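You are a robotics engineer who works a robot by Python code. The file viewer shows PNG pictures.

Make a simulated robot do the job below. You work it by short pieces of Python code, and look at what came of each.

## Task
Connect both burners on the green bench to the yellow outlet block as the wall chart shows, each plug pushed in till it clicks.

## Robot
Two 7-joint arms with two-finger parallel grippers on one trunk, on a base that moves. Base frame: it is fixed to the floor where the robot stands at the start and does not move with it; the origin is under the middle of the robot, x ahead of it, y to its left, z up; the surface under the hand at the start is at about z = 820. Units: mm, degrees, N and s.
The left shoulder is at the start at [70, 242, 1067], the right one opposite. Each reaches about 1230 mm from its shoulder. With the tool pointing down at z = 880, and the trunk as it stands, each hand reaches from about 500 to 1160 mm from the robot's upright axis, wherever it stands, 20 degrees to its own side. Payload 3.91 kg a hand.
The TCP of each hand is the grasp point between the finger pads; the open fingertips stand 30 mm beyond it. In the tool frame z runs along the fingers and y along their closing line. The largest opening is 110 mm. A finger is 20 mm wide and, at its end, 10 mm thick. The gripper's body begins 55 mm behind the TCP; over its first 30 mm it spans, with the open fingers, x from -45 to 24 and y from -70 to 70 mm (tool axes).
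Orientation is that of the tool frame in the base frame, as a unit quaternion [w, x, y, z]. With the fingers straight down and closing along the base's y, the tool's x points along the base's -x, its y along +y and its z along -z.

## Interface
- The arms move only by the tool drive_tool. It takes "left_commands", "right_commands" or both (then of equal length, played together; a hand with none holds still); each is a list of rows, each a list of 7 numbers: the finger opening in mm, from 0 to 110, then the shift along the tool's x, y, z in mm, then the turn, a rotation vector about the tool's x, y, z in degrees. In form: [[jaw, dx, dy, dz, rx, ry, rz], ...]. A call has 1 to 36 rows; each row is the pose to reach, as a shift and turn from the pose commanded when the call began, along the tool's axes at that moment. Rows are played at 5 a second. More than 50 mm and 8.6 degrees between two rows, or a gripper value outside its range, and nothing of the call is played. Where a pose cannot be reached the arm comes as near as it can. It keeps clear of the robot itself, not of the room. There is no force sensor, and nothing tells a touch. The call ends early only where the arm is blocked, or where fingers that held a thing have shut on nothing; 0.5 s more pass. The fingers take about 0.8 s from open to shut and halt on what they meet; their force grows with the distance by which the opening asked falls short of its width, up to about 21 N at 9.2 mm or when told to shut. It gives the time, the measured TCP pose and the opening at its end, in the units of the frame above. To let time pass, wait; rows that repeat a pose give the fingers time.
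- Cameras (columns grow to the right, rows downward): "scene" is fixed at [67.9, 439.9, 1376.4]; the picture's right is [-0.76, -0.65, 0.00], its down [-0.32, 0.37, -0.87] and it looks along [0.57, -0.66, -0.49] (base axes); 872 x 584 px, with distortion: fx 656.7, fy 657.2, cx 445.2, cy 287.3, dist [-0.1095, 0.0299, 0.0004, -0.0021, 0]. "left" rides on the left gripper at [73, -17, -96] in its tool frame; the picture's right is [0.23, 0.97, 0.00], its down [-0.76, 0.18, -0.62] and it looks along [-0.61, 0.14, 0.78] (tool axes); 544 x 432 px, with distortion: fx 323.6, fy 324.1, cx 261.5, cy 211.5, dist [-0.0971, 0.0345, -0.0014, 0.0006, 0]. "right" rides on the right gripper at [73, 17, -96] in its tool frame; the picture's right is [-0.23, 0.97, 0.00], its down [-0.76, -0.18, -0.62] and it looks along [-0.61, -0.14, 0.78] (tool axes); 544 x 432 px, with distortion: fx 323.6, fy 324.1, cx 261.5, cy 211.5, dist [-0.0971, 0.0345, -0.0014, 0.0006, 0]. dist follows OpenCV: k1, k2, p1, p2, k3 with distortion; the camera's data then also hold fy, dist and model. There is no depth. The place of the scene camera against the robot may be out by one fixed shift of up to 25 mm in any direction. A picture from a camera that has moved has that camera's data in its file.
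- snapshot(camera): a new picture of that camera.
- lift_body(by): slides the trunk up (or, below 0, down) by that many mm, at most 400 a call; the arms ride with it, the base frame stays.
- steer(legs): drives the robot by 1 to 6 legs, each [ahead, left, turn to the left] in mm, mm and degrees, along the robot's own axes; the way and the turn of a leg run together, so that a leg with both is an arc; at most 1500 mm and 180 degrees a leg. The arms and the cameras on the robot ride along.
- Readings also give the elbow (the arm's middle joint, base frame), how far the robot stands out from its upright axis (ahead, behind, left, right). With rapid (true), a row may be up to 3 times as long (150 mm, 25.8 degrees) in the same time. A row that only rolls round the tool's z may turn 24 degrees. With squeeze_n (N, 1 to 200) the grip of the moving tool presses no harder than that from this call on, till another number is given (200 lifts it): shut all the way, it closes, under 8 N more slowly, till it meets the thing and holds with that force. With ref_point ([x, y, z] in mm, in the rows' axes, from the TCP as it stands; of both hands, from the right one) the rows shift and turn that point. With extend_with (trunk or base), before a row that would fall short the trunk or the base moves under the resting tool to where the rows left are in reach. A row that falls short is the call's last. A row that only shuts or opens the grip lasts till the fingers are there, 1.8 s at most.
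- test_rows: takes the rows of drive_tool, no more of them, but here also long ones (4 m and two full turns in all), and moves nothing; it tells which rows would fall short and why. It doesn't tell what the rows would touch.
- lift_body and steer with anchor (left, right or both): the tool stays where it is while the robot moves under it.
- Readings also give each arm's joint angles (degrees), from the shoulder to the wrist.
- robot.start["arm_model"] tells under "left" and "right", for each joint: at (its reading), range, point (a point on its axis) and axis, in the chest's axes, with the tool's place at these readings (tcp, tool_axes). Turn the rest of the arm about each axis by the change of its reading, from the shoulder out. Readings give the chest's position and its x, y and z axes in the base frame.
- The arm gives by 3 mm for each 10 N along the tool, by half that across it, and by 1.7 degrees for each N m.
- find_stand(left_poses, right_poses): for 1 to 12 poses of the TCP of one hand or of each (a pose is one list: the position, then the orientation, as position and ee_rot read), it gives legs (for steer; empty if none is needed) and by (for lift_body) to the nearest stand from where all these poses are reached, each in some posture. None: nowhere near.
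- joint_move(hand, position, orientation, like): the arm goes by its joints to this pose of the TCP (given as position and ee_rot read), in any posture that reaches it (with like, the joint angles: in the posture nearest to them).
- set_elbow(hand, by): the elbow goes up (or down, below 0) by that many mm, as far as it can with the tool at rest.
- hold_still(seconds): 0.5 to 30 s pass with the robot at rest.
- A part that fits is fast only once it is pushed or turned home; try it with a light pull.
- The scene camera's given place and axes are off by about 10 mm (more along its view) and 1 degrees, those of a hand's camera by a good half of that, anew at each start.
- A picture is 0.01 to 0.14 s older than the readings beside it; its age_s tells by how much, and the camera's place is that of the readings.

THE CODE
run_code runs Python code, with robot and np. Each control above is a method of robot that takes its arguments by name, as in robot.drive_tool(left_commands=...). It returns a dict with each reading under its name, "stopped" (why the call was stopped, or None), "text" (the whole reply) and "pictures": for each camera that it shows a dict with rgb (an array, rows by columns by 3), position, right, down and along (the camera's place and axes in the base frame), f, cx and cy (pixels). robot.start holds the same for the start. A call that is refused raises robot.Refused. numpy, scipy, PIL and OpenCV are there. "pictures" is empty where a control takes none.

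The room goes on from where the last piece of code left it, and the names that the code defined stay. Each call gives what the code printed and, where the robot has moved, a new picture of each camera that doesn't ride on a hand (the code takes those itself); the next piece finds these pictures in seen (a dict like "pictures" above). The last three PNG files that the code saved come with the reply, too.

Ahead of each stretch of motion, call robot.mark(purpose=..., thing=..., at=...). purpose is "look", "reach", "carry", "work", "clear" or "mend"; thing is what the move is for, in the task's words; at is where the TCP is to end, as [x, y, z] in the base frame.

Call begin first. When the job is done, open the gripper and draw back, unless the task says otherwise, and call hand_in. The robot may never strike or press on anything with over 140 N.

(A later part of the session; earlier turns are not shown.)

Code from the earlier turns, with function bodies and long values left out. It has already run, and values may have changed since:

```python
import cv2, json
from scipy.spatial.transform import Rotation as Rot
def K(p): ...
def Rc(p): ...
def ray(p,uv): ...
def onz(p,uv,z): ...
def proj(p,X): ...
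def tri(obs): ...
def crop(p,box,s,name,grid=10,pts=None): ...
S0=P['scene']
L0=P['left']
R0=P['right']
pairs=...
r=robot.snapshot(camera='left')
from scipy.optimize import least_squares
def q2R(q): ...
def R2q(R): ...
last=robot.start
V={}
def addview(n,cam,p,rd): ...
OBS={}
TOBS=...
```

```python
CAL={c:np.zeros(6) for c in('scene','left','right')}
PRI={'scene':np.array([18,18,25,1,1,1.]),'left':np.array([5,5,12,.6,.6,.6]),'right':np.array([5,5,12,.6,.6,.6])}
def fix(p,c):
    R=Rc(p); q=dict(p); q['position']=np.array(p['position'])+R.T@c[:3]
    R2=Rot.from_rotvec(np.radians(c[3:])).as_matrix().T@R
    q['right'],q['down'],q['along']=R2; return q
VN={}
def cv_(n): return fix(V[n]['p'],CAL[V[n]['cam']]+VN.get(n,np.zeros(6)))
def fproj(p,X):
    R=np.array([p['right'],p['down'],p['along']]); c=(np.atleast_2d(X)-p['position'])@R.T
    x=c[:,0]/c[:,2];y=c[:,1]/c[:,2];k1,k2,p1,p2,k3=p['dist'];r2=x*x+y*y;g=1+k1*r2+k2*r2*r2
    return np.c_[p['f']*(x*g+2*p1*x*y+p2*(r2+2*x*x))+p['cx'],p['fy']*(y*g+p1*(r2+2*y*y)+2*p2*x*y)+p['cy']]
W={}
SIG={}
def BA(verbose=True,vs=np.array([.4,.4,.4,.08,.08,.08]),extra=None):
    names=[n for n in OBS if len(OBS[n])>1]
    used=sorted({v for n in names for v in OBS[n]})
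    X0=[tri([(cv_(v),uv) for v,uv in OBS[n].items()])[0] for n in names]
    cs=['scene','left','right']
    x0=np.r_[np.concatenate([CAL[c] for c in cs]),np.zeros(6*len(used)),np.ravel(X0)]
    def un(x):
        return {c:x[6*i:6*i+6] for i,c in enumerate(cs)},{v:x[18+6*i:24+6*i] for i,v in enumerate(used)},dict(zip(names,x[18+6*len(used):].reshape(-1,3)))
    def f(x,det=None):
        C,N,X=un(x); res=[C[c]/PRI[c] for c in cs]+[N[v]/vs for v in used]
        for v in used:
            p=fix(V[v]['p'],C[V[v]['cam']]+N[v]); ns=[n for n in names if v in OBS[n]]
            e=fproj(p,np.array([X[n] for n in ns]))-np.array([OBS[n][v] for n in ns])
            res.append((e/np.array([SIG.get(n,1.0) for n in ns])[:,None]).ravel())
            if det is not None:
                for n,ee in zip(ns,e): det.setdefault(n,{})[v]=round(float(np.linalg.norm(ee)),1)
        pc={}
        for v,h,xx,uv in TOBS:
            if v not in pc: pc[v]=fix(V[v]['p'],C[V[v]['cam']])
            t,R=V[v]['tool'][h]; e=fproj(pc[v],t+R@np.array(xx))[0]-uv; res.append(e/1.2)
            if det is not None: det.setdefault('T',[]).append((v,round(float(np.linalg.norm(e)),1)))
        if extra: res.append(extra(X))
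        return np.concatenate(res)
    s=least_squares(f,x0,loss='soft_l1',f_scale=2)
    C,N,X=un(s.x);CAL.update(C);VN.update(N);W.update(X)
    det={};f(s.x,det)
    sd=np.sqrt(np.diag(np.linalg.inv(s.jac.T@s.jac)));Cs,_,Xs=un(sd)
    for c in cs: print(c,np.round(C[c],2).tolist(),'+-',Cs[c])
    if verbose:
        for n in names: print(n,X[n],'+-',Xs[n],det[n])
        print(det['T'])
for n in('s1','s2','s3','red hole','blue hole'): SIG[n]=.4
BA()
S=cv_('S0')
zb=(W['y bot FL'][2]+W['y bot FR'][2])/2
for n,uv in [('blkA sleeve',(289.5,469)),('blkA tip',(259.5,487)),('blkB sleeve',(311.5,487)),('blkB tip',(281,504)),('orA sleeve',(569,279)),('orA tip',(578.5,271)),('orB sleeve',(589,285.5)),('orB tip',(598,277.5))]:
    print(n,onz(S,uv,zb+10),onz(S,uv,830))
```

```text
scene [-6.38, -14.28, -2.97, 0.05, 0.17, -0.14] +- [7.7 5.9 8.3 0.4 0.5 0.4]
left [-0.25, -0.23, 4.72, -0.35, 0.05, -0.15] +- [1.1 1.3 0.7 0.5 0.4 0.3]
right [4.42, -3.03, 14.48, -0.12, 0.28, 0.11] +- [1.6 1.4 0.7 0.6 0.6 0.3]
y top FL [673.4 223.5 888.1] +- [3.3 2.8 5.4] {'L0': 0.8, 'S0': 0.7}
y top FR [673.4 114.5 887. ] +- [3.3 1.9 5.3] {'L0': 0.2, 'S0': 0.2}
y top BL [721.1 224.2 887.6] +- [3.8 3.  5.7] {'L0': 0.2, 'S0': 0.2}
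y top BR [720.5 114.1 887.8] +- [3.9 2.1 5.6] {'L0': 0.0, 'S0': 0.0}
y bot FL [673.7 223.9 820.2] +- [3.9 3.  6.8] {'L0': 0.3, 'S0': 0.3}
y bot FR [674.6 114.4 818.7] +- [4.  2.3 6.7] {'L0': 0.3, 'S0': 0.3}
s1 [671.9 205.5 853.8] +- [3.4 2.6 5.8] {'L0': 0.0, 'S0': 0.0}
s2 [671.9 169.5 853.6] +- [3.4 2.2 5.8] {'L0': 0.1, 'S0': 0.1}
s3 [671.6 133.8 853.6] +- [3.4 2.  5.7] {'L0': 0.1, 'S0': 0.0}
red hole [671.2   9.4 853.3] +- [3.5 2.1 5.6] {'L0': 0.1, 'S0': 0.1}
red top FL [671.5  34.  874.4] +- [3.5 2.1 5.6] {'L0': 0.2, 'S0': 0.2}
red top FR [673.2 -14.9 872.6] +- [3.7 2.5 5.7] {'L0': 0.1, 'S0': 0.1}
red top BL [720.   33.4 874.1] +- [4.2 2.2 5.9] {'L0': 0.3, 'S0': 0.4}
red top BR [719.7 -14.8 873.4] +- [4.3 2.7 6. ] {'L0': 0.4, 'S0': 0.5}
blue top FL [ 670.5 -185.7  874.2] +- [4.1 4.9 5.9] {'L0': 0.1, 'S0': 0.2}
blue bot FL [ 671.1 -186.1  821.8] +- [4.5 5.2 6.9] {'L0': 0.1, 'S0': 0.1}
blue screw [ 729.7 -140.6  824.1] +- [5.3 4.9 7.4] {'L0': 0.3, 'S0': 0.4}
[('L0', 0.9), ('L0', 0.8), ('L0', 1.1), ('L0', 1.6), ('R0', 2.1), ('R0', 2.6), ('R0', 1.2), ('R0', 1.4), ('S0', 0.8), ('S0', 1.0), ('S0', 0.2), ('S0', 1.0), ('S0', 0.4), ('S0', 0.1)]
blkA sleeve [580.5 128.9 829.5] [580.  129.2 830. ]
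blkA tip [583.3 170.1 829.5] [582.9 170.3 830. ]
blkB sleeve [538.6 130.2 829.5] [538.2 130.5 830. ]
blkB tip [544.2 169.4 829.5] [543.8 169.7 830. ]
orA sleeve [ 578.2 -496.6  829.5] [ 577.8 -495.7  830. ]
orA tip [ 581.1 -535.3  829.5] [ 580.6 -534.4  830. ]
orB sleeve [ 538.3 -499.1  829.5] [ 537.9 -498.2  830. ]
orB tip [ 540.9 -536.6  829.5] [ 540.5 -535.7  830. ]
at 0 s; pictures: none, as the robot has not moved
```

```python
from scipy.interpolate import PchipInterpolator, CubicSpline
RD=np.diag([-1.,1,-1])
def RY(yaw,pitch=0,roll=0):  # pin (tool -x) heading yaw; pitch>0 raises the pin
    return Rot.from_euler('ZYX',[yaw,-pitch,roll],degrees=True).as_matrix()@RD
def ypr(R):
    e=Rot.from_matrix(R@RD).as_euler('ZYX',degrees=True); return np.array([e[0],-e[1],e[2]])
CMD={h:[np.array(last[h+'_position'],float),RD.copy(),110.] for h in('left','right')}
def state(h): return np.r_[CMD[h][0],ypr(CMD[h][1]),CMD[h][2]]
def curve(s0,wps,vmax,wmax):
    A=np.array([s0]+[np.array(w,float) for w in wps])
    d=np.diff(A,axis=0); c=np.maximum(np.maximum(np.linalg.norm(d[:,:3],axis=1)/vmax,np.linalg.norm(d[:,3:6],axis=1)/wmax),1e-3)
    u=np.r_[0,np.cumsum(c)]; f=PchipInterpolator(u,A); uu=np.linspace(0,u[-1],600); B=f(uu)
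    d=np.diff(B,axis=0); c=np.maximum(np.maximum(np.linalg.norm(d[:,:3],axis=1)/vmax,np.linalg.norm(d[:,3:6],axis=1)/wmax),1e-9)
    s=np.r_[0,np.cumsum(c)]
    return f,uu,s
def sample(s0,wps,vmax=42,wmax=7.8,n=None,ramp=2.5):
    f,uu,s=curve(s0,wps,vmax,wmax)
    if n is None: n=max(2,int(np.ceil(s[-1]+ramp if s[-1]>ramp else 2*np.sqrt(s[-1]*ramp))))
    t=np.linspace(0,n,n*20+1); a=min(ramp,n/2); v=np.clip(np.minimum(t,n-t)/a,0,1); v=.5-.5*np.cos(np.pi*v)
    q=np.r_[0,np.cumsum((v[1:]+v[:-1])/2)]; q=q[::20][1:]/q[-1]
    return f(np.interp(q*s[-1],s,uu))
def torows(h,B):
    t,R,_=CMD[h]
    return [[float(np.clip(b[6],0,110))]+(R.T@(b[:3]-t)).tolist()+np.degrees(Rot.from_matrix(R.T@RY(*b[3:6])).as_rotvec()).tolist() for b in B]
def report(r,hs):
    print('stopped',r['stopped'],'clock',r.get('clock'))
    for h in hs: print(h,r[h+'_position'],np.round(ypr(q2R(r[h+'_ee_rot'])),2).tolist(),'gap',r[h+'_finger_gap'],'cmd',state(h),'\n  j',r[h+'_joint angles'],'elbow',r[h+'_elbow'])
    print(' base',r['robot x, y, heading'],'chest',r['chest position'])
def play(Bs,**kw):
    global last
    r=robot.drive_tool(**{h+'_commands':torows(h,B) for h,B in Bs.items()},**kw)
    for h,B in Bs.items(): CMD[h]=[np.array(B[-1][:3]),RY(*B[-1][3:6]),float(B[-1][6])]
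    last=r; report(r,Bs)
    if r['stopped']: print(r['text'])
    return r
def go(h,wps,vmax=42,wmax=7.8,n=None,**kw): return play({h:sample(state(h),wps,vmax,wmax,n)},**kw)
def snap(n,cam,save=None,s=2,avg=1):
    p=robot.snapshot(camera=cam)['pictures'][cam]
    if avg>1:
        p=dict(p); p['rgb']=np.round(np.mean([p['rgb']]+[robot.snapshot(camera=cam)['pictures'][cam]['rgb'] for _ in range(avg-1)],axis=0)).astype(np.uint8)
    addview(n,cam,p,last)
    if save: crop(p,(0,0,p['rgb'].shape[1],p['rgb'].shape[0]),s,save,grid=20)
    return p
def test(h,poses):
    r=robot.test_rows(**{h+'_commands':torows(h,[np.array(p,float) for p in poses])}); print(r['text'])
test('left',[[575,110,1040,55,0,0,60],[580,129,915,86,0,0,32],[580,129,852,86,0,0,32],[600,60,900,40,0,0,0],[620,9,876,0,0,0,0],[662,9,876,0,0,0,0],[640,9,940,0,0,0,30],[538,130,852,86,0,0,30],[620,134,876,0,0,0,0],[662,134,876,0,0,0,0],[560,420,1100,0,0,0,30]])
test('right',[[578,-497,915,-86,0,0,32],[578,-497,852,-86,0,0,32],[580,-300,960,-30,0,0,0],[580,0,960,0,0,0,0],[620,205,876,0,0,0,0],[662,205,876,0,0,0,0],[640,205,960,0,0,0,30],[538,-400,852,-86,0,0,30],[620,-210,876,0,0,0,0],[662,-210,876,0,0,0,0]])
```

```text
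every row is in reach
right hand would fall short: row 4, 5, 6, 7, 8 (row 4: joint 1, 2 at its end (1 is at the shoulder); short by 22.0 mm and 2.0 degrees; another posture of the arm reaches the last pose; with extend_with the robot looks for a place from which the rows are in reach)
at 0 s; pictures: scene
```

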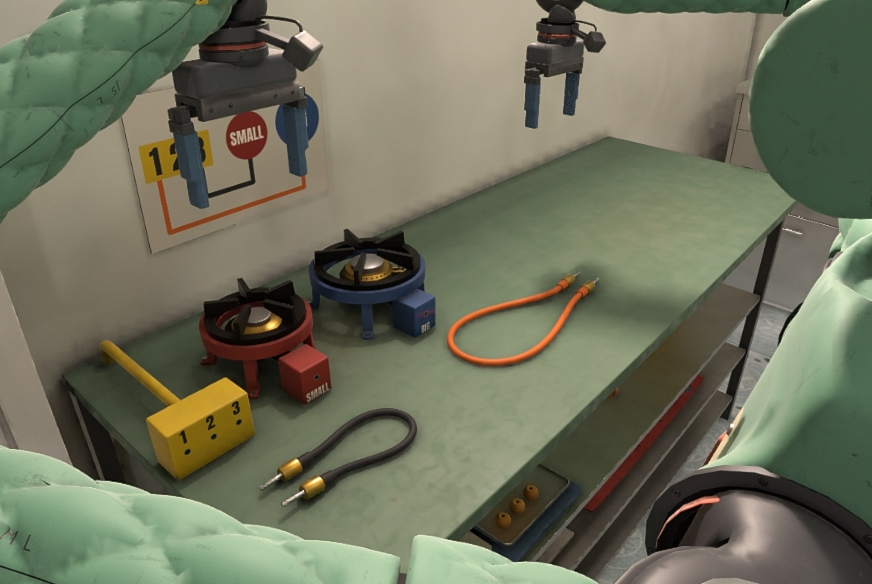

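```python
test('left',[[662,134,876,0,0,0,0],[640,134,980,0,0,0,30],[578,-497,930,-86,0,0,32],[578,-497,852,-86,0,0,32],[580,-300,960,-30,0,0,0],[580,0,960,0,0,0,0],[620,205,876,0,0,0,0],[662,205,876,0,0,0,0],[640,205,960,0,0,0,30],[538,-400,852,-86,0,0,30],[620,-210,876,0,0,0,0],[662,-210,876,0,0,0,0]])
test('right',[[538,-450,915,-86,0,0,32],[538,-450,852,-86,0,0,30],[620,-210,876,0,0,0,0],[662,-210,876,0,0,0,0]])
def PQ(s): return list(map(float,s[:3]))+list(map(float,R2q(RY(*s[3:6]))))
print(robot.find_stand(right_poses=[PQ(s) for s in [[578,-497,852,-86,0,0],[662,205,876,0,0,0],[662,-210,876,0,0,0]]])['text'])
print(robot.find_stand(left_poses=[PQ(s) for s in [[578,-497,852,-86,0,0],[662,205,876,0,0,0],[662,-210,876,0,0,0]]])['text'])
```

```text
left hand would fall short: row 3, 4 (row 3: joint 7 at its end (1 is at the shoulder); short by 9.0 mm and 1.0 degrees; another posture of the arm reaches the last pose; with extend_with the robot looks for a place from which the rows are in reach)
every row is in reach
legs: []
by: 0.0
legs: [[0.0, -75.0, 0.0]]
by: 0.0
at 0 s; pictures: scene
```

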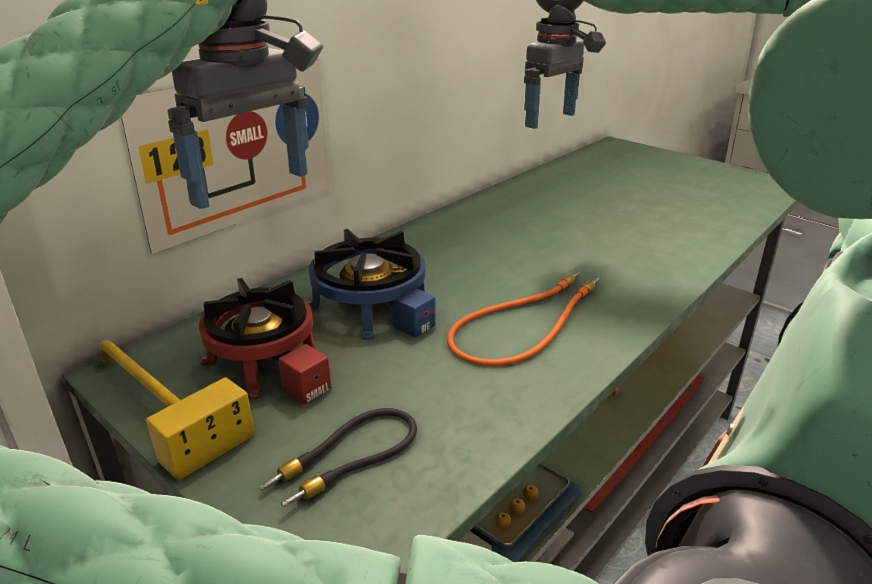

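```python
robot.mark(purpose='reach',thing='plug of the black hose',at=[580,129,852])
go('left',[[590,118,1010,52,0,0,60]])
snap('L1','left','a.png',avg=3); snap('S1','scene',avg=3); crop(V['S1']['p'],(110,70,340,260),4,'c.png')
```

```text
stopped None clock 3.2
left [587.5, 118.9, 1011.8] [52.05, -0.0, 0.0] gap 60.9 cmd [ 590.  118. 1010.   52.   -0.    0.   60.] 
  j [104.1, 46.0, -88.6, 125.8, -75.6, 93.5, -47.7] elbow [460.3, 604.8, 1162.9]
 base [1.0, 1.8, -0.1] chest [7.9, -1.1, 1065.2]
at 3 s; pictures: scene, a.png, c.png
```

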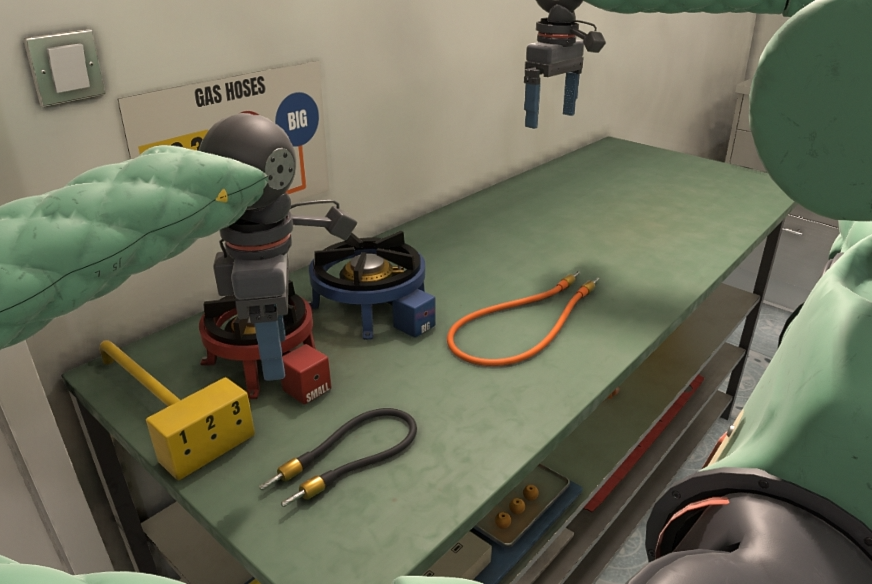

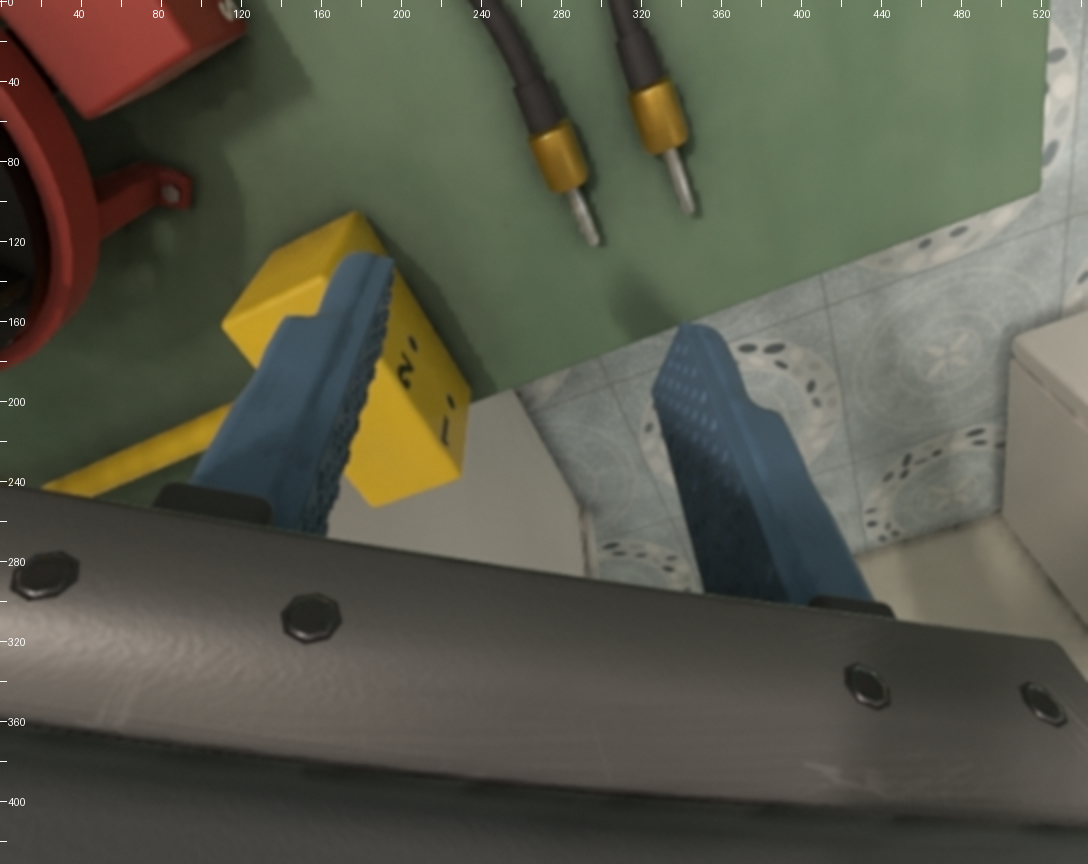

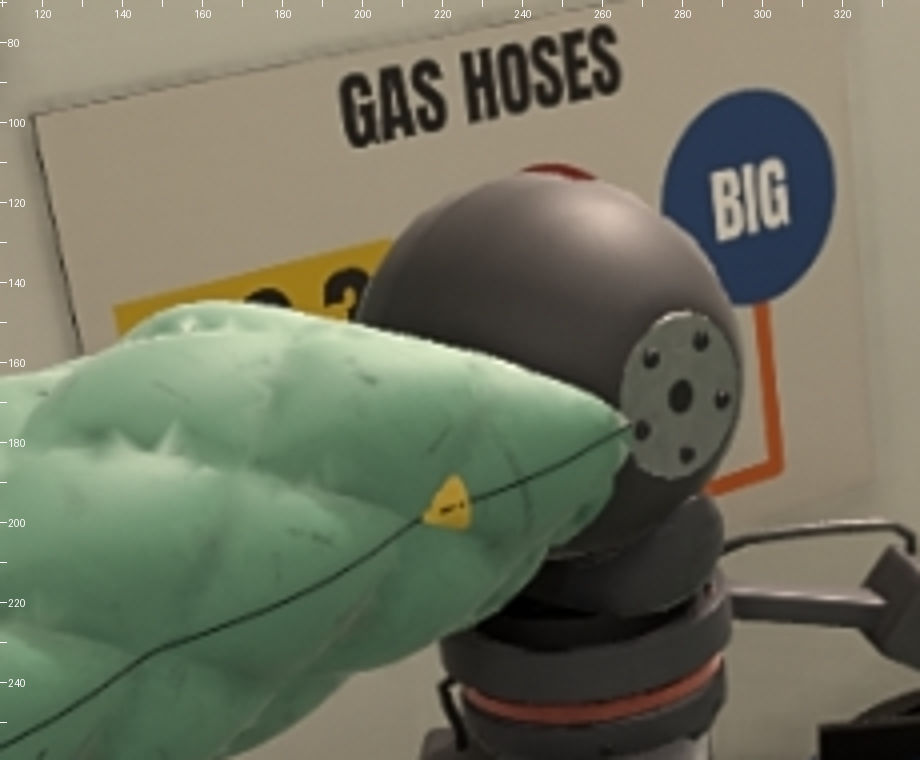

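```python
for n in('L0','L1'):
    p=V[n]['p'];t,R=V[n]['tool']['left']; print(n,p['position'],R.T@(p['position']-t),np.round(Rc(p)@R,4).tolist())
print(CMD['left'][1].T@(V['L1']['p']['position']-CMD['left'][0]))
print(last['text'])
p=robot.snapshot(camera='right')['pictures']['right'];print(p['position'],p['along'].tolist())
print(V['S1']['p']['position'])
crop(V['L1']['p'],(230,20,370,135),9,'a.png')
crop(V['L1']['p'],(95,95,255,265),6,'b.png')
crop(V['L1']['p'],(0,0,140,120),7,'c.png')
```

```text
L0 [ 563.2   70.7 1280.6] [ 73.  -18.1 -96.2] [[0.226, 0.9741, 0.0024], [-0.7612, 0.1781, -0.6235], [-0.6078, 0.1391, 0.7818]]
L1 [ 555.3   51.5 1105.8] [ 73.  -16.1 -94. ] [[0.2278, 0.9737, -0.0032], [-0.7621, 0.1763, -0.623], [-0.6061, 0.1444, 0.7822]]
[ 73.8 -13.6 -95.8]
clock: 3.2
left_position: [587.5, 118.9, 1011.8]
left_ee_rot: [0.0, -0.439, 0.899, 0.0]
left_finger_gap: 60.9
left_joint angles: [104.1, 46.0, -88.6, 125.8, -75.6, 93.5, -47.7]
left_elbow: [460.3, 604.8, 1162.9]
right_position: [664.3, -531.4, 1126.5]
right_ee_rot: [-0.001, 0.0, 1.0, 0.001]
right_finger_gap: 110.1
right_joint angles: [-15.9, 121.1, 22.2, 103.8, 119.7, -86.0, 23.2]
right_elbow: [183.3, -695.8, 1339.2]
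left joints allow a turn about the tool's z of: [120.0, -240.0]
trunk travel left (down, up): [-512.0, 428.0]
robot x, y, heading: [1.0, 1.8, -0.1]
stands out: [717.0, 270.0, 683.0, 797.0]
chest position: [7.9, -1.1, 1065.2]
chest axes: [[1.0, 0.0, -0.0077], [0.0, 1.0, 0.0018], [0.0077, -0.0018, 1.0]]
[ 591.4 -517.8 1223. ] [0.6044, -0.1401, -0.7843]
[  67.9  439.9 1376.4]
at 3 s; pictures: a.png, b.png, c.png
```

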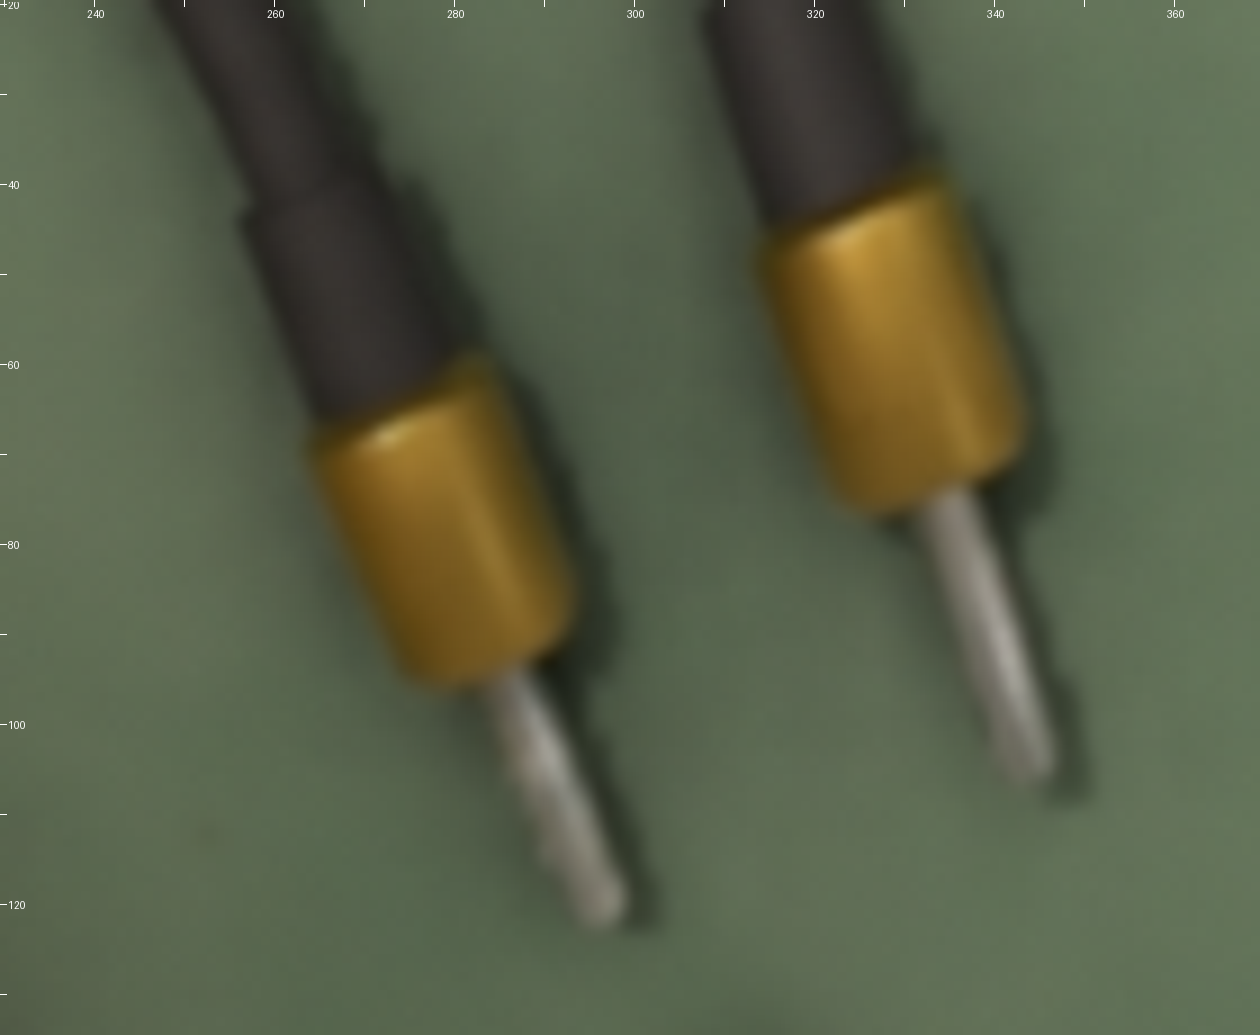

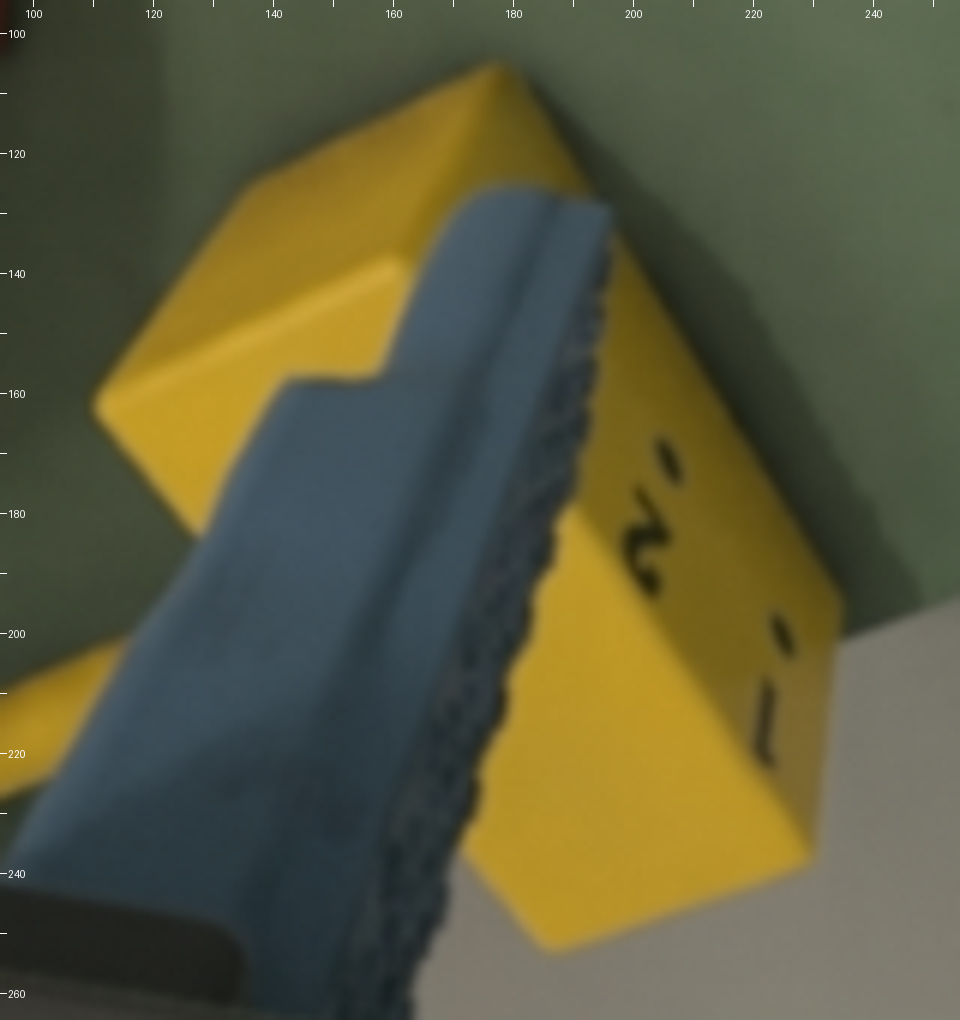

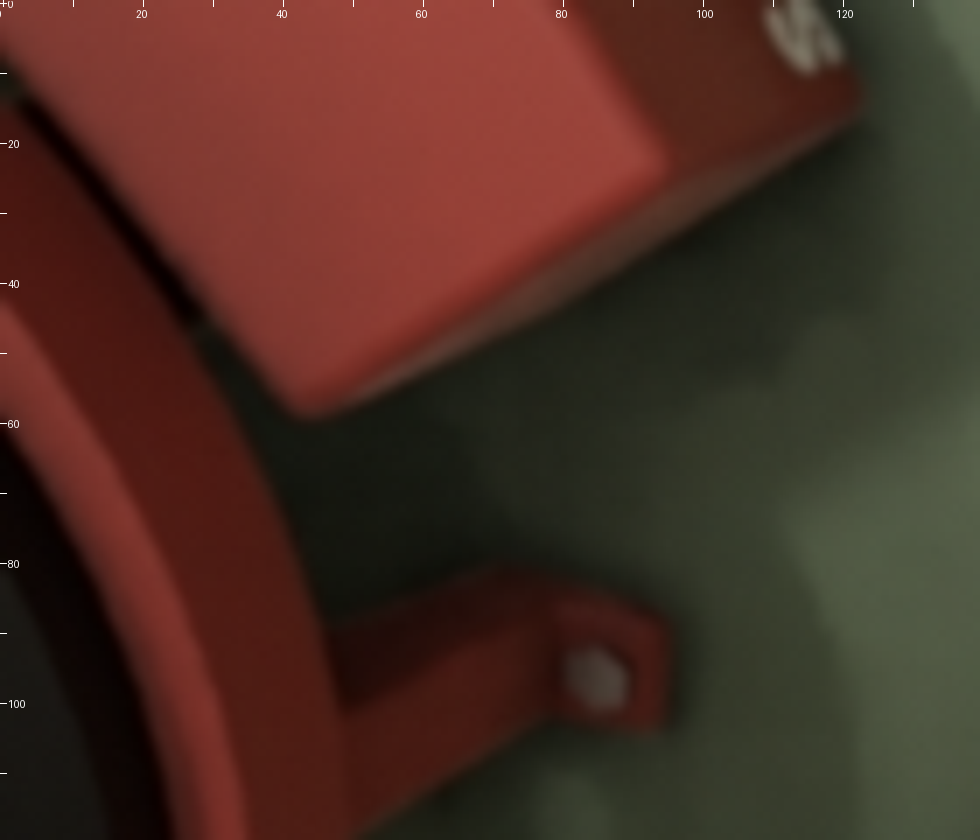

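```python
def orth(M):
    U,_,Vt=np.linalg.svd(np.array(M,float)); return U@Vt
MNT={'left':(np.array([73,-17,-96.]),orth([[.227,.974,0],[-.7622,.1775,-.6225],[-.6062,.1412,.7827]])),
     'right':(np.array([73,17,-96.]),orth([[-.227,.974,0],[-.7622,-.1775,-.6225],[-.6062,-.1412,.7827]]))}
def E(d): return cv2.Rodrigues(np.radians(np.array(d,float)))[0]
def LG(R): return np.degrees(Rot.from_matrix(R).as_rotvec())
SH={}  # shot name (= hand view name) -> measured tool pose
def addshot(n,h,cmd=None,loaded=False):
    p=V[n]['p'];t,R=V[n]['tool'][h]
    R2=Rc(p).T@MNT[h][1]; t2=p['position']-R2@MNT[h][0]
    cmd=cmd or (CMD[h][0].copy(),CMD[h][1].copy())
    SH[n]=dict(h=h,t=(t+t2)/2,R=orth(R+R2),cmd=cmd,d=np.zeros(6),loaded=loaded)
    V[n]['shot']=n
addshot('L0','left',(np.array([636,89,1184.3]),RD));addshot('R0','right',(np.array([664.2,-531.8,1126.5]),RD));addshot('L1','left')
OFF={'left':np.zeros(3),'right':np.zeros(3)}
def tp(n,d=None):
    s=SH[n]; d=s['d'] if d is None else d; return s['t']+d[:3],E(d[3:])@s['R']
def camat(h,t,R,p,c=None):
    c=CAL[h] if c is None else c
    m,M=MNT[h]; q=dict(p); q['position']=t+R@(m+M.T@c[:3]); q['right'],q['down'],q['along']=E(c[3:]).T@M@R.T; return q
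def cv_(n,C=None,D=None):
    C=C or CAL; v=V[n]
    if v['cam']=='scene': return fix(v['p'],C['scene'])
    return camat(v['cam'],*tp(n,None if D is None else D[n]),v['p'],C[v['cam']])
def toolcam(n): return camat(V[n]['cam'],np.zeros(3),np.eye(3),V[n]['p'])
# tool point obs: (view, shot, xyz or name, uv, sigma)
TO=[(v,{'left':'L0','right':'R0'}[h],x,uv,1.2) for v,h,x,uv in TOBS]
TP={}
EXTRA=[]
def BA(show=None):
    names=[n for n in OBS if len(OBS[n])>1]; tn=list(TP); sh=list(SH); cs=['scene','left','right']
    X0=[W[n] if n in W else tri([(cv_(v),uv) for v,uv in OBS[n].items()])[0] for n in names]
    x0=np.r_[np.concatenate([CAL[c] for c in cs]),OFF['left'],OFF['right'],np.concatenate([SH[s]['d'] for s in sh]),np.ravel(X0),np.ravel([TP[n] for n in tn])]
    used=sorted({v for n in names for v in OBS[n]}|{o[0] for o in TO})
    per={v:[n for n in names if v in OBS[n]] for v in used}
    dc={s:LG(SH[s]['cmd'][1]@SH[s]['R'].T) for s in sh}
    def un(x):
        k=24+6*len(sh)
        return {c:x[6*i:6*i+6] for i,c in enumerate(cs)},{'left':x[18:21],'right':x[21:24]},{s:x[24+6*i:30+6*i] for i,s in enumerate(sh)},dict(zip(names+tn,x[k:].reshape(-1,3)))
    def f(x,det=None):
        C,O,D,X=un(x); res=[C[c]/PRI[c] for c in cs]+[O[h]/1.5 for h in O]
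        for s in sh:
            S_=SH[s]; res.append(D[s]/[.8,.8,.8,.1,.1,.1])
            if not S_['loaded']: res+= [(S_['t']+D[s][:3]-S_['cmd'][0]-O[S_['h']])/.8,(D[s][3:]-dc[s])/.25]
        pc={v:cv_(v,C,D) for v in used if V[v]['cam']!='scene'}; sc=cv_('S0',C)
        for v in used:
            ns=per[v]
            if not ns: continue
            e=fproj(pc.get(v,sc),np.array([X[n] for n in ns]))-np.array([OBS[n][v] for n in ns])
            res.append((e/np.array([SIG.get(n,1.0) for n in ns])[:,None]).ravel())
            if det is not None:
                for n,ee in zip(ns,e): det.setdefault(n,{})[v]=round(float(np.linalg.norm(ee)),1)
        for v,s,xx,uv,sg in TO:
            t,R=tp(s,D[s]); e=fproj(pc.get(v,sc),t+R@(X[xx] if isinstance(xx,str) else np.array(xx)))[0]-uv; res.append(e/sg)
            if det is not None: det.setdefault(xx if isinstance(xx,str) else 'T',[]).append((v,round(float(np.linalg.norm(e)),1)))
        for g in EXTRA: res.append(np.ravel(g(X)))
        return np.concatenate(res)
    s=least_squares(f,x0,loss='soft_l1',f_scale=2,max_nfev=25)
    C,O,D,X=un(s.x);CAL.update(C);OFF.update(O)
    for k in sh: SH[k]['d']=D[k]
    for n in names: W[n]=X[n]
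    for n in tn: TP[n]=X[n]
    det={};f(s.x,det)
    cov=np.linalg.inv(s.jac.T@s.jac);Cs,_,_,Xs=un(np.sqrt(np.diag(cov)))
    global BAS; BAS=(s.x,cov,un)
    for c in cs: print(c,np.round(C[c],2).tolist(),'+-',Cs[c])
    print('off',OFF)
    for n in names+tn:
        if show is None or any(k in n for k in show): print(n,X[n],'+-',Xs[n],det[n])
    if show is None: print(det['T'])
def ob(v,d):
    for n,uv in d.items(): OBS.setdefault(n,{})[v]=uv
ob('L1',{'y top FL':(230,238),'y top BL':(186,253.5),'y top BR':(110,162),'y bot FR':(178,104.5),'y bot FL':(235,194.5),'s1':(224.8,200.5),'s2':(205.9,171.4),'red top FL':(94.5,23.5),'red top BL':(43.5,59.5),'red screw L':(84.7,96.5),'kA tip':(296,121),'kB tip':(343.8,105.3)})
ob('L0',{'red screw L':(233,106.8)}); ob('S0',{'red screw L':(251.8,392.8),'kA tip':(260.8,486.4),'kB tip':(282.6,503.3)})
def gold(p,uv,rad=30):
    im=p['rgb'].astype(float); a=(im[...,0]-im[...,2])/(im.sum(2)+20); b=(im[...,1]-im[...,2])/(im.sum(2)+20); c=(im[...,0]-im[...,1])/(im.sum(2)+20)
    m=((a>.14)&(b>.09)&(c<.22)).astype(np.uint8)
    yy,xx=np.mgrid[:m.shape[0],:m.shape[1]]; m[(xx-uv[0])**2+(yy-uv[1])**2>rad*rad]=0
    n,l,st,ce=cv2.connectedComponentsWithStats(m)
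    k=1+np.argmax(st[1:,4]); h=cv2.convexHull(np.argwhere(l==k)[:,::-1].astype(np.int32)); M=cv2.moments(h)
    return (M['m10']/M['m00'],M['m01']/M['m00'])
for n,a,b in[('kA c',(289.5,469),(278.5,78)),('kB c',(311.5,487),(328.5,58))]:
    ob('S0',{n:gold(V['S1']['p'],a,16)});ob('L1',{n:gold(V['L1']['p'],b,24)}); print(OBS[n]); SIG[n]=.5
BA()
for k in('kA','kB'):
    d=W[k+' tip']-W[k+' c']; print(k,np.linalg.norm(d),np.degrees(np.arctan2(d[1],d[0])),np.degrees(np.arcsin(d[2]/np.linalg.norm(d))))
```

```text
{'S0': (289.8657852564102, 469.40625), 'L1': (279.1830892143808, 78.20639147802929)}
{'S0': (312.10765815760266, 487.1472438031816), 'L1': (328.8214936247723, 57.868852459016395)}
scene [-7.04, -15.34, -4.51, -0.05, 0.28, -0.3] +- [5.2 4.1 5.3 0.3 0.3 0.2]
left [-2.18, 0.82, 4.09, 0.02, 0.22, -0.08] +- [0.8 0.7 0.7 0.2 0.3 0.2]
right [1.42, -2.5, 14.69, -0.14, 0.18, 0.07] +- [1.5 1.4 0.7 0.6 0.6 0.3]
off {'left': array([-1.1,  0.2,  0.4]), 'right': array([-0., -1.,  0.])}
y top FL [670.  224.4 888.6] +- [1.6 2.1 2.8] {'L0': 1.0, 'L1': 0.3, 'S0': 0.6}
y top FR [670.4 115.4 887.3] +- [1.9 1.5 3.2] {'L0': 0.1, 'S0': 0.1}
y top BL [718.  225.1 888. ] +- [1.9 2.2 2.9] {'L0': 0.1, 'L1': 0.1, 'S0': 0.2}
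y top BR [717.3 115.1 888.1] +- [2.1 1.4 3.1] {'L0': 0.1, 'L1': 0.1, 'S0': 0.1}
y bot FL [669.7 224.7 820.8] +- [1.7 2.3 3.5] {'L0': 0.1, 'L1': 0.5, 'S0': 0.6}
y bot FR [670.9 115.3 819.3] +- [1.8 1.5 3.8] {'L0': 0.2, 'L1': 0.3, 'S0': 0.6}
s1 [668.6 206.3 854.2] +- [1.4 1.9 2.9] {'L0': 0.1, 'L1': 0.1, 'S0': 0.1}
s2 [668.5 170.4 854.2] +- [1.4 1.7 2.9] {'L0': 0.2, 'L1': 0.1, 'S0': 0.3}
s3 [668.4 134.7 854.2] +- [1.5 1.5 3. ] {'L0': 0.0, 'S0': 0.0}
red hole [668.   10.5 853.9] +- [1.6 1.1 2.9] {'L0': 0.1, 'S0': 0.2}
red top FL [668.9  34.3 874.3] +- [1.8 1.1 3.5] {'L0': 0.4, 'L1': 0.3, 'S0': 0.6}
red top FR [670.2 -13.9 873.1] +- [2.1 1.6 3.5] {'L0': 0.1, 'S0': 0.1}
red top BL [716.   35.1 874.8] +- [2.4 1.2 3.6] {'L0': 0.7, 'L1': 0.4, 'S0': 0.4}
red top BR [716.5 -13.6 873.8] +- [2.5 1.8 3.7] {'L0': 0.3, 'S0': 0.4}
blue top FL [ 667.6 -184.2  874.8] +- [2.4 3.  4. ] {'L0': 0.2, 'S0': 0.3}
blue bot FL [ 667.7 -184.4  822.7] +- [2.6 3.1 4.5] {'L0': 0.1, 'S0': 0.2}
blue screw [ 726.  -138.7  825.1] +- [3.1 3.  4.7] {'L0': 0.2, 'S0': 0.3}
red screw L [738.7  71.  825.5] +- [2.6 1.4 4.2] {'L0': 0.2, 'L1': 0.6, 'S0': 0.9}
kA tip [579.2 169.7 831. ] +- [1.4 1.7 3.2] {'L1': 0.1, 'S0': 0.1}
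kB tip [536.5 171.1 835.7] +- [1.5 1.7 3. ] {'L1': 0.1, 'S0': 0.1}
kA c [578.3 129.5 829. ] +- [1.2 1.3 3. ] {'L1': 0.3, 'S0': 0.4}
kB c [535.8 130.8 829.9] +- [1.3 1.3 2.9] {'L1': 0.2, 'S0': 0.3}
[('L0', 1.0), ('L0', 1.1), ('L0', 1.1), ('L0', 1.9), ('R0', 2.1), ('R0', 2.6), ('R0', 1.1), ('R0', 1.4), ('S0', 1.1), ('S0', 0.9), ('S0', 0.3), ('S0', 0.9), ('S0', 0.6), ('S0', 0.2)]
kA 40.252384136040526 88.69390146103858 2.9306404825572567
kB 40.76722507600825 89.0110774027027 8.154444901581792
at 3 s; pictures: none, as the robot has not moved
```

```python
go('left',[[579,128,897,88.7,2,0,33]])
snap('L2','left','a.png',avg=3); addshot('L2','left'); snap('S2','scene',avg=3); crop(V['S2']['p'],(110,50,340,260),4,'c.png')
crop(V['L2']['p'],(190,40,370,190),7,'b.png')
```

```text
stopped None clock 5.1
left [577.4, 129.7, 898.4] [88.38, 1.86, 0.11] gap 33.4 cmd [579.  128.  897.   88.7   2.    0.   33. ] 
  j [98.4, 47.1, -96.1, 129.4, -86.2, 88.2, -9.5] elbow [461.5, 612.3, 1122.5]
 base [1.0, 1.8, -0.1] chest [8.1, -1.8, 1067.3]
at 5 s; pictures: scene, a.png, c.png, b.png
```

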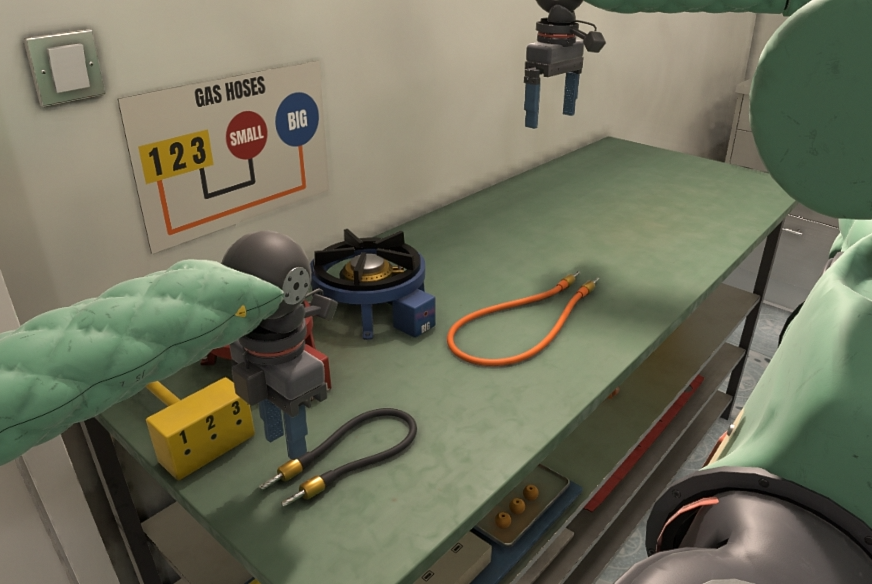

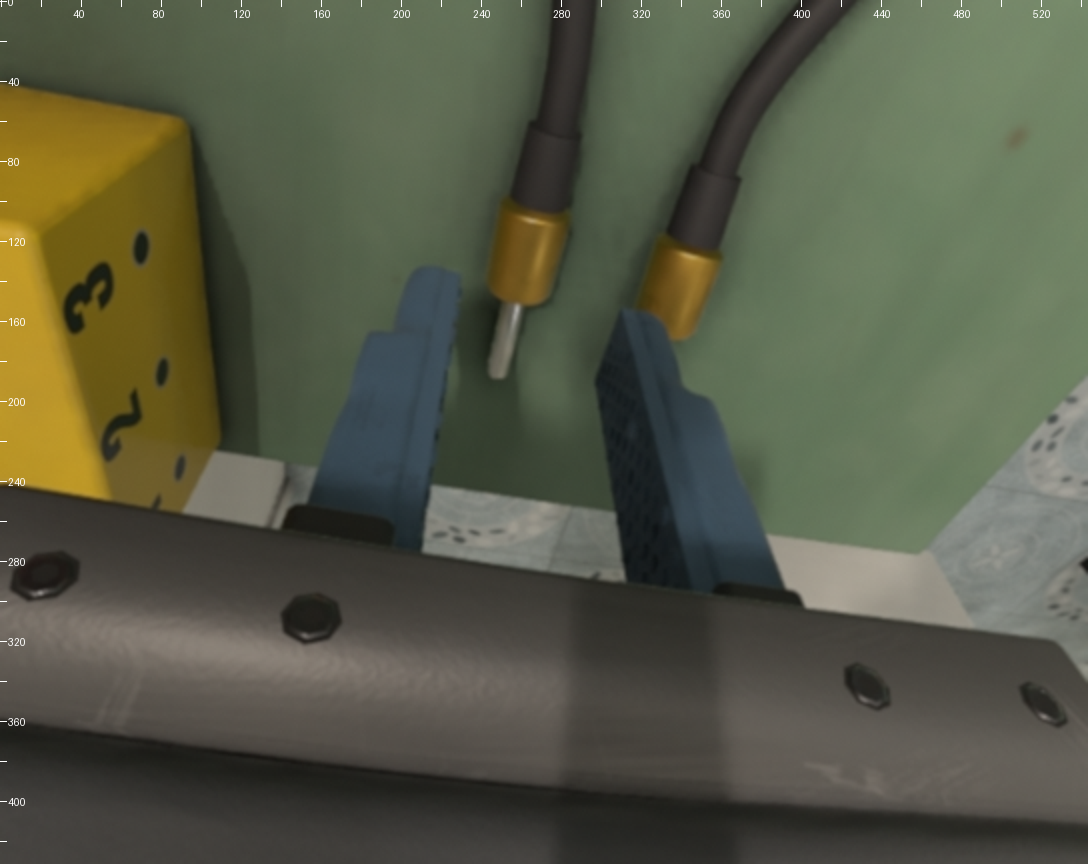

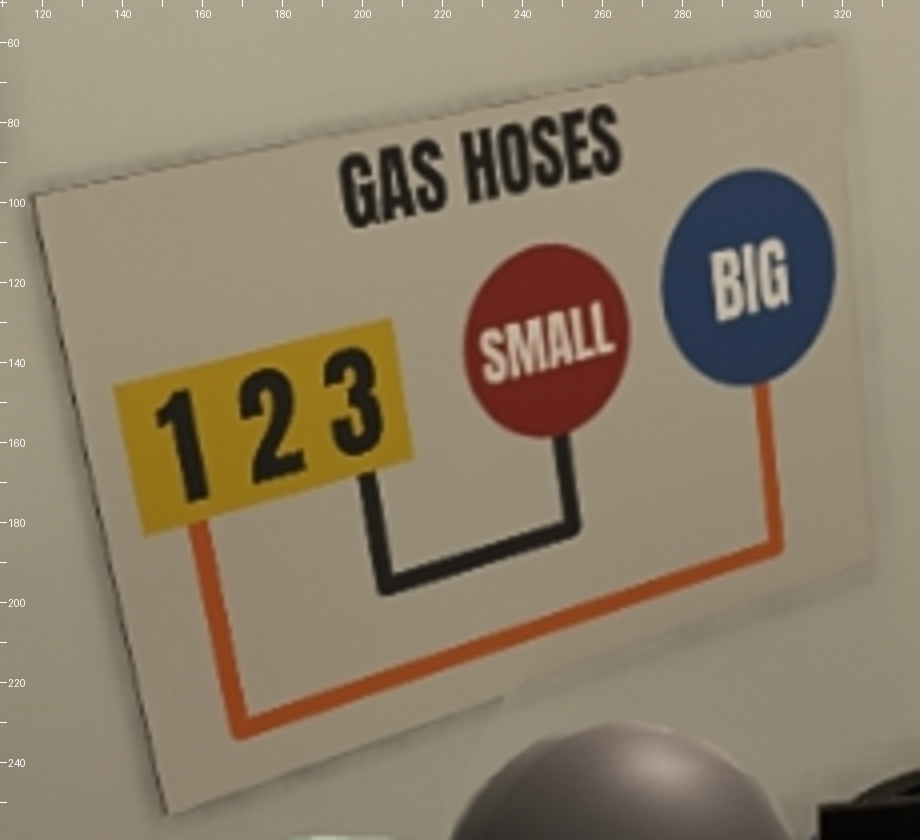

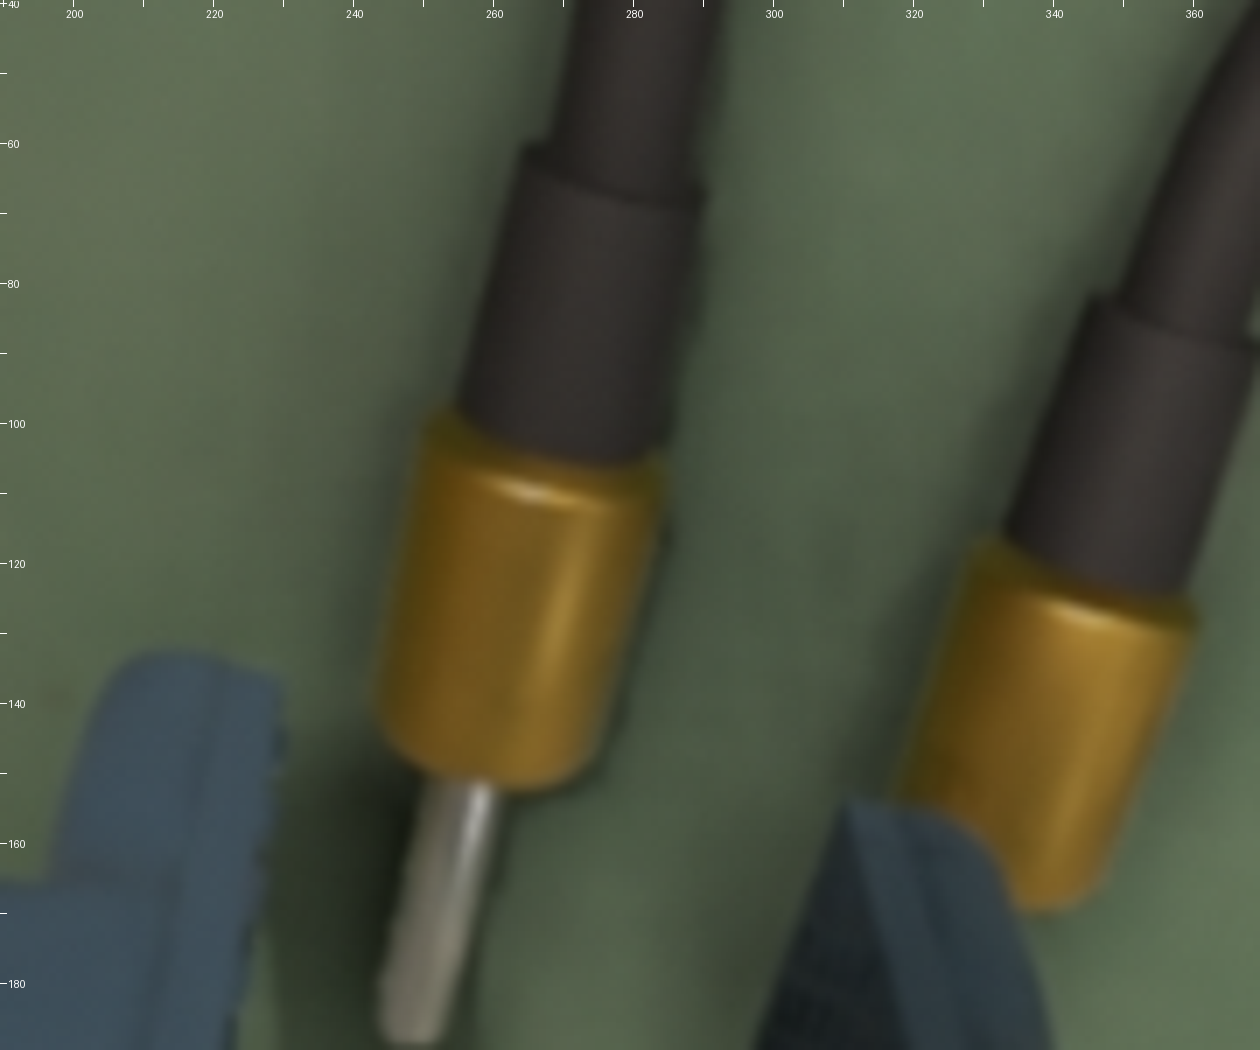

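```python
from scipy import ndimage as ni
def hole(p,uv,rad=8,s=8):
    u,v=int(round(uv[0])),int(round(uv[1])); g=p['rgb'].astype(np.float32).max(2)
    g=cv2.getRectSubPix(g,(2*rad+1,2*rad+1),(u,v)); G=cv2.resize(g,None,fx=s,fy=s,interpolation=cv2.INTER_CUBIC)
    c=G.shape[0]//2; w=G[c-2*s:c+2*s,c-2*s:c+2*s]; lo=w.min(); iy,ix=np.unravel_index(w.argmin(),w.shape); hi=np.percentile(G,70)
    l,_=ni.label(G<(lo+hi)/2); m=l==l[iy+c-2*s,ix+c-2*s]; yy,xx=np.nonzero(m)
    ev=np.sqrt(np.linalg.eigvalsh(np.cov(xx,yy)))*4/s
    r=((xx.mean()+.5)/s-.5+u-rad,(yy.mean()+.5)/s-.5+v-rad); print('hole',np.round(r,2).tolist(),ev); return r
for n,uv in{'s3':(69.8,123),'s2':(80.5,185.5),'s1':(89.7,232.8)}.items(): ob('L2',{n:hole(V['L2']['p'],uv,12)})
for n in('s1','s2','s3','red hole'): ob('S0',{n:hole(V['S1']['p'],OBS[n]['S0'],6)})
for n in('s1','s2'): ob('L1',{n:hole(V['L1']['p'],OBS[n]['L1'],5)})
ob('S0',{'blue hole':hole(V['S1']['p'],(425.3,313),4),'spot':(393.7,499.2)})
ob('L2',{'kA tip':(248,186.3),'kA c':(264.3,123.5),'y bot FR':(93.5,59),'y top FR':(17,112.5),'y bot FL':(110,221),'spot':(507.5,68.5)})
for n in('y bot FR','y top FR','y bot FL'): SIG[n]=1.5
TO+=[('L2','L2',(10,16.7,30),(310.3,153.5),1.2),('L2','L2',(10,-16.7,30),(229.5,136.8),1.2),('L2','L2',(-10,16.7,30),(296.5,190),1.2),('L1','L1',(10,-30.4,30),(196.5,128.6),1.2)]
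BA()
for k in('kA','kB'):
    d=W[k+' tip']-W[k+' c']; print(k,np.linalg.norm(d),np.degrees(np.arctan2(d[1],d[0])),np.degrees(np.arcsin(d[2]/np.linalg.norm(d))))
t,R=tp('L2');print(t,ypr(R),R.T@(W['kA c']-t),R.T@(W['kA tip']-t),R.T@(W['kB c']-t))
pts=[t+R@np.array([x,y,30]) for x in(10,-10) for y in(16.7,-16.7,26.7,-26.7)]
crop(V['S2']['p'],(245,400,345,515),9,'a.png',pts=fproj(cv_('S2'),np.array(pts)))
```

```text
hole [70.13, 123.56] [ 7.7 16.4]
hole [80.68, 185.62] [ 5.8 14.1]
hole [89.58, 233.36] [ 4.5 12.5]
hole [187.05, 451.46] [4.3 6.6]
hole [213.35, 436.18] [4.2 6.4]
hole [238.5, 421.67] [4.  6.1]
hole [316.04, 376.79] [2.8 4.4]
hole [224.98, 200.42] [2.8 6.9]
hole [206.04, 171.4] [2.8 7.4]
hole [425.36, 313.2] [1.6 3. ]
scene [-5.91, -14.96, -6.0, -0.06, 0.23, -0.32] +- [4.4 3.8 3.6 0.2 0.3 0.2]
left [-2.37, 0.92, 4.49, 0.13, 0.31, -0.05] +- [0.6 0.5 0.6 0.2 0.2 0.2]
right [1.42, -2.5, 14.69, -0.14, 0.18, 0.07] +- [1.5 1.4 0.7 0.6 0.6 0.3]
off {'left': array([-1.5,  0.8,  0.6]), 'right': array([-0.1, -1. ,  0. ])}
y top FL [669.4 225.  888. ] +- [1.3 1.6 2. ] {'L0': 0.9, 'L1': 0.3, 'S0': 0.5}
y top FR [668.8 116.1 885.4] +- [1.6 1.3 2.3] {'L0': 1.2, 'L2': 0.6, 'S0': 1.4}
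y top BL [717.4 225.8 887.3] +- [1.5 1.7 2.1] {'L0': 0.1, 'L1': 0.0, 'S0': 0.1}
y top BR [716.7 115.7 887.6] +- [1.7 1.1 2.3] {'L0': 0.2, 'L1': 0.0, 'S0': 0.2}
y bot FL [668.5 225.5 821.6] +- [1.3 1.9 2.5] {'L0': 0.5, 'L1': 1.3, 'L2': 0.8, 'S0': 0.6}
y bot FR [669.2 116.2 819.1] +- [1.5 1.3 3.2] {'L0': 0.6, 'L1': 1.0, 'L2': 0.8, 'S0': 1.0}
s1 [667.9 207.  853.4] +- [0.9 1.4 1.7] {'L0': 0.1, 'L1': 0.2, 'L2': 0.1, 'S0': 0.2}
s2 [667.7 171.1 853.6] +- [0.9 1.2 1.7] {'L0': 0.2, 'L1': 0.1, 'L2': 0.1, 'S0': 0.2}
s3 [667.5 135.3 853.7] +- [1.  1.  1.8] {'L0': 0.0, 'L2': 0.0, 'S0': 0.0}
red hole [667.2  11.  853.2] +- [1.1 0.9 2. ] {'L0': 0.1, 'S0': 0.1}
red top FL [668.2  34.8 874. ] +- [1.4 0.9 2.7] {'L0': 0.5, 'L1': 0.3, 'S0': 0.7}
red top FR [669.3 -13.2 872.9] +- [1.8 1.5 2.9] {'L0': 0.0, 'S0': 0.0}
red top BL [715.3  35.7 874.5] +- [1.9 1.  2.8] {'L0': 0.6, 'L1': 0.3, 'S0': 0.3}
red top BR [715.6 -12.9 873.7] +- [2.2 1.7 3.1] {'L0': 0.3, 'S0': 0.3}
blue top FL [ 666.7 -183.2  874.8] +- [2.1 2.7 3.5] {'L0': 0.2, 'S0': 0.4}
blue bot FL [ 666.7 -183.3  822.8] +- [2.2 2.8 3.8] {'L0': 0.1, 'S0': 0.2}
blue screw [ 724.8 -137.6  825.3] +- [2.7 2.7 4. ] {'L0': 0.3, 'S0': 0.3}
red screw L [737.9  71.6 825.1] +- [2.  1.2 3.2] {'L0': 0.3, 'L1': 0.6, 'S0': 0.8}
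kA tip [578.7 170.3 830.3] +- [0.9 1.3 2. ] {'L1': 0.3, 'L2': 0.2, 'S0': 0.0}
kB tip [535.7 171.7 835.2] +- [1.1 1.3 2.1] {'L1': 0.1, 'S0': 0.1}
kA c [577.6 129.9 828.1] +- [0.7 1.  1.8] {'L1': 0.5, 'L2': 0.2, 'S0': 0.2}
kB c [535.  131.3 829.4] +- [0.9 1.  1.9] {'L1': 0.2, 'S0': 0.3}
spot [459.3  75.9 818.6] +- [1.5 0.9 1.9] {'L2': 0.2, 'S0': 0.5}
[('L0', 0.8), ('L0', 1.2), ('L0', 0.8), ('L0', 2.1), ('R0', 2.1), ('R0', 2.6), ('R0', 1.1), ('R0', 1.4), ('S0', 1.3), ('S0', 1.0), ('S0', 0.4), ('S0', 0.8), ('S0', 0.7), ('S0', 0.3), ('L2', 1.7), ('L2', 2.2), ('L2', 1.3), ('L1', 2.0)]
kA 40.525551845244976 88.38519484077051 3.0192946373689615
kB 40.82094729343329 89.03280893614549 8.139169068936612
[577.2 129.4 897.8] [88.5  1.9  0.1] [ 1.9 -0.5 69.7] [-38.6  -0.6  68.9] [ 1.5 42.1 68.5]
at 5 s; pictures: a.png
```

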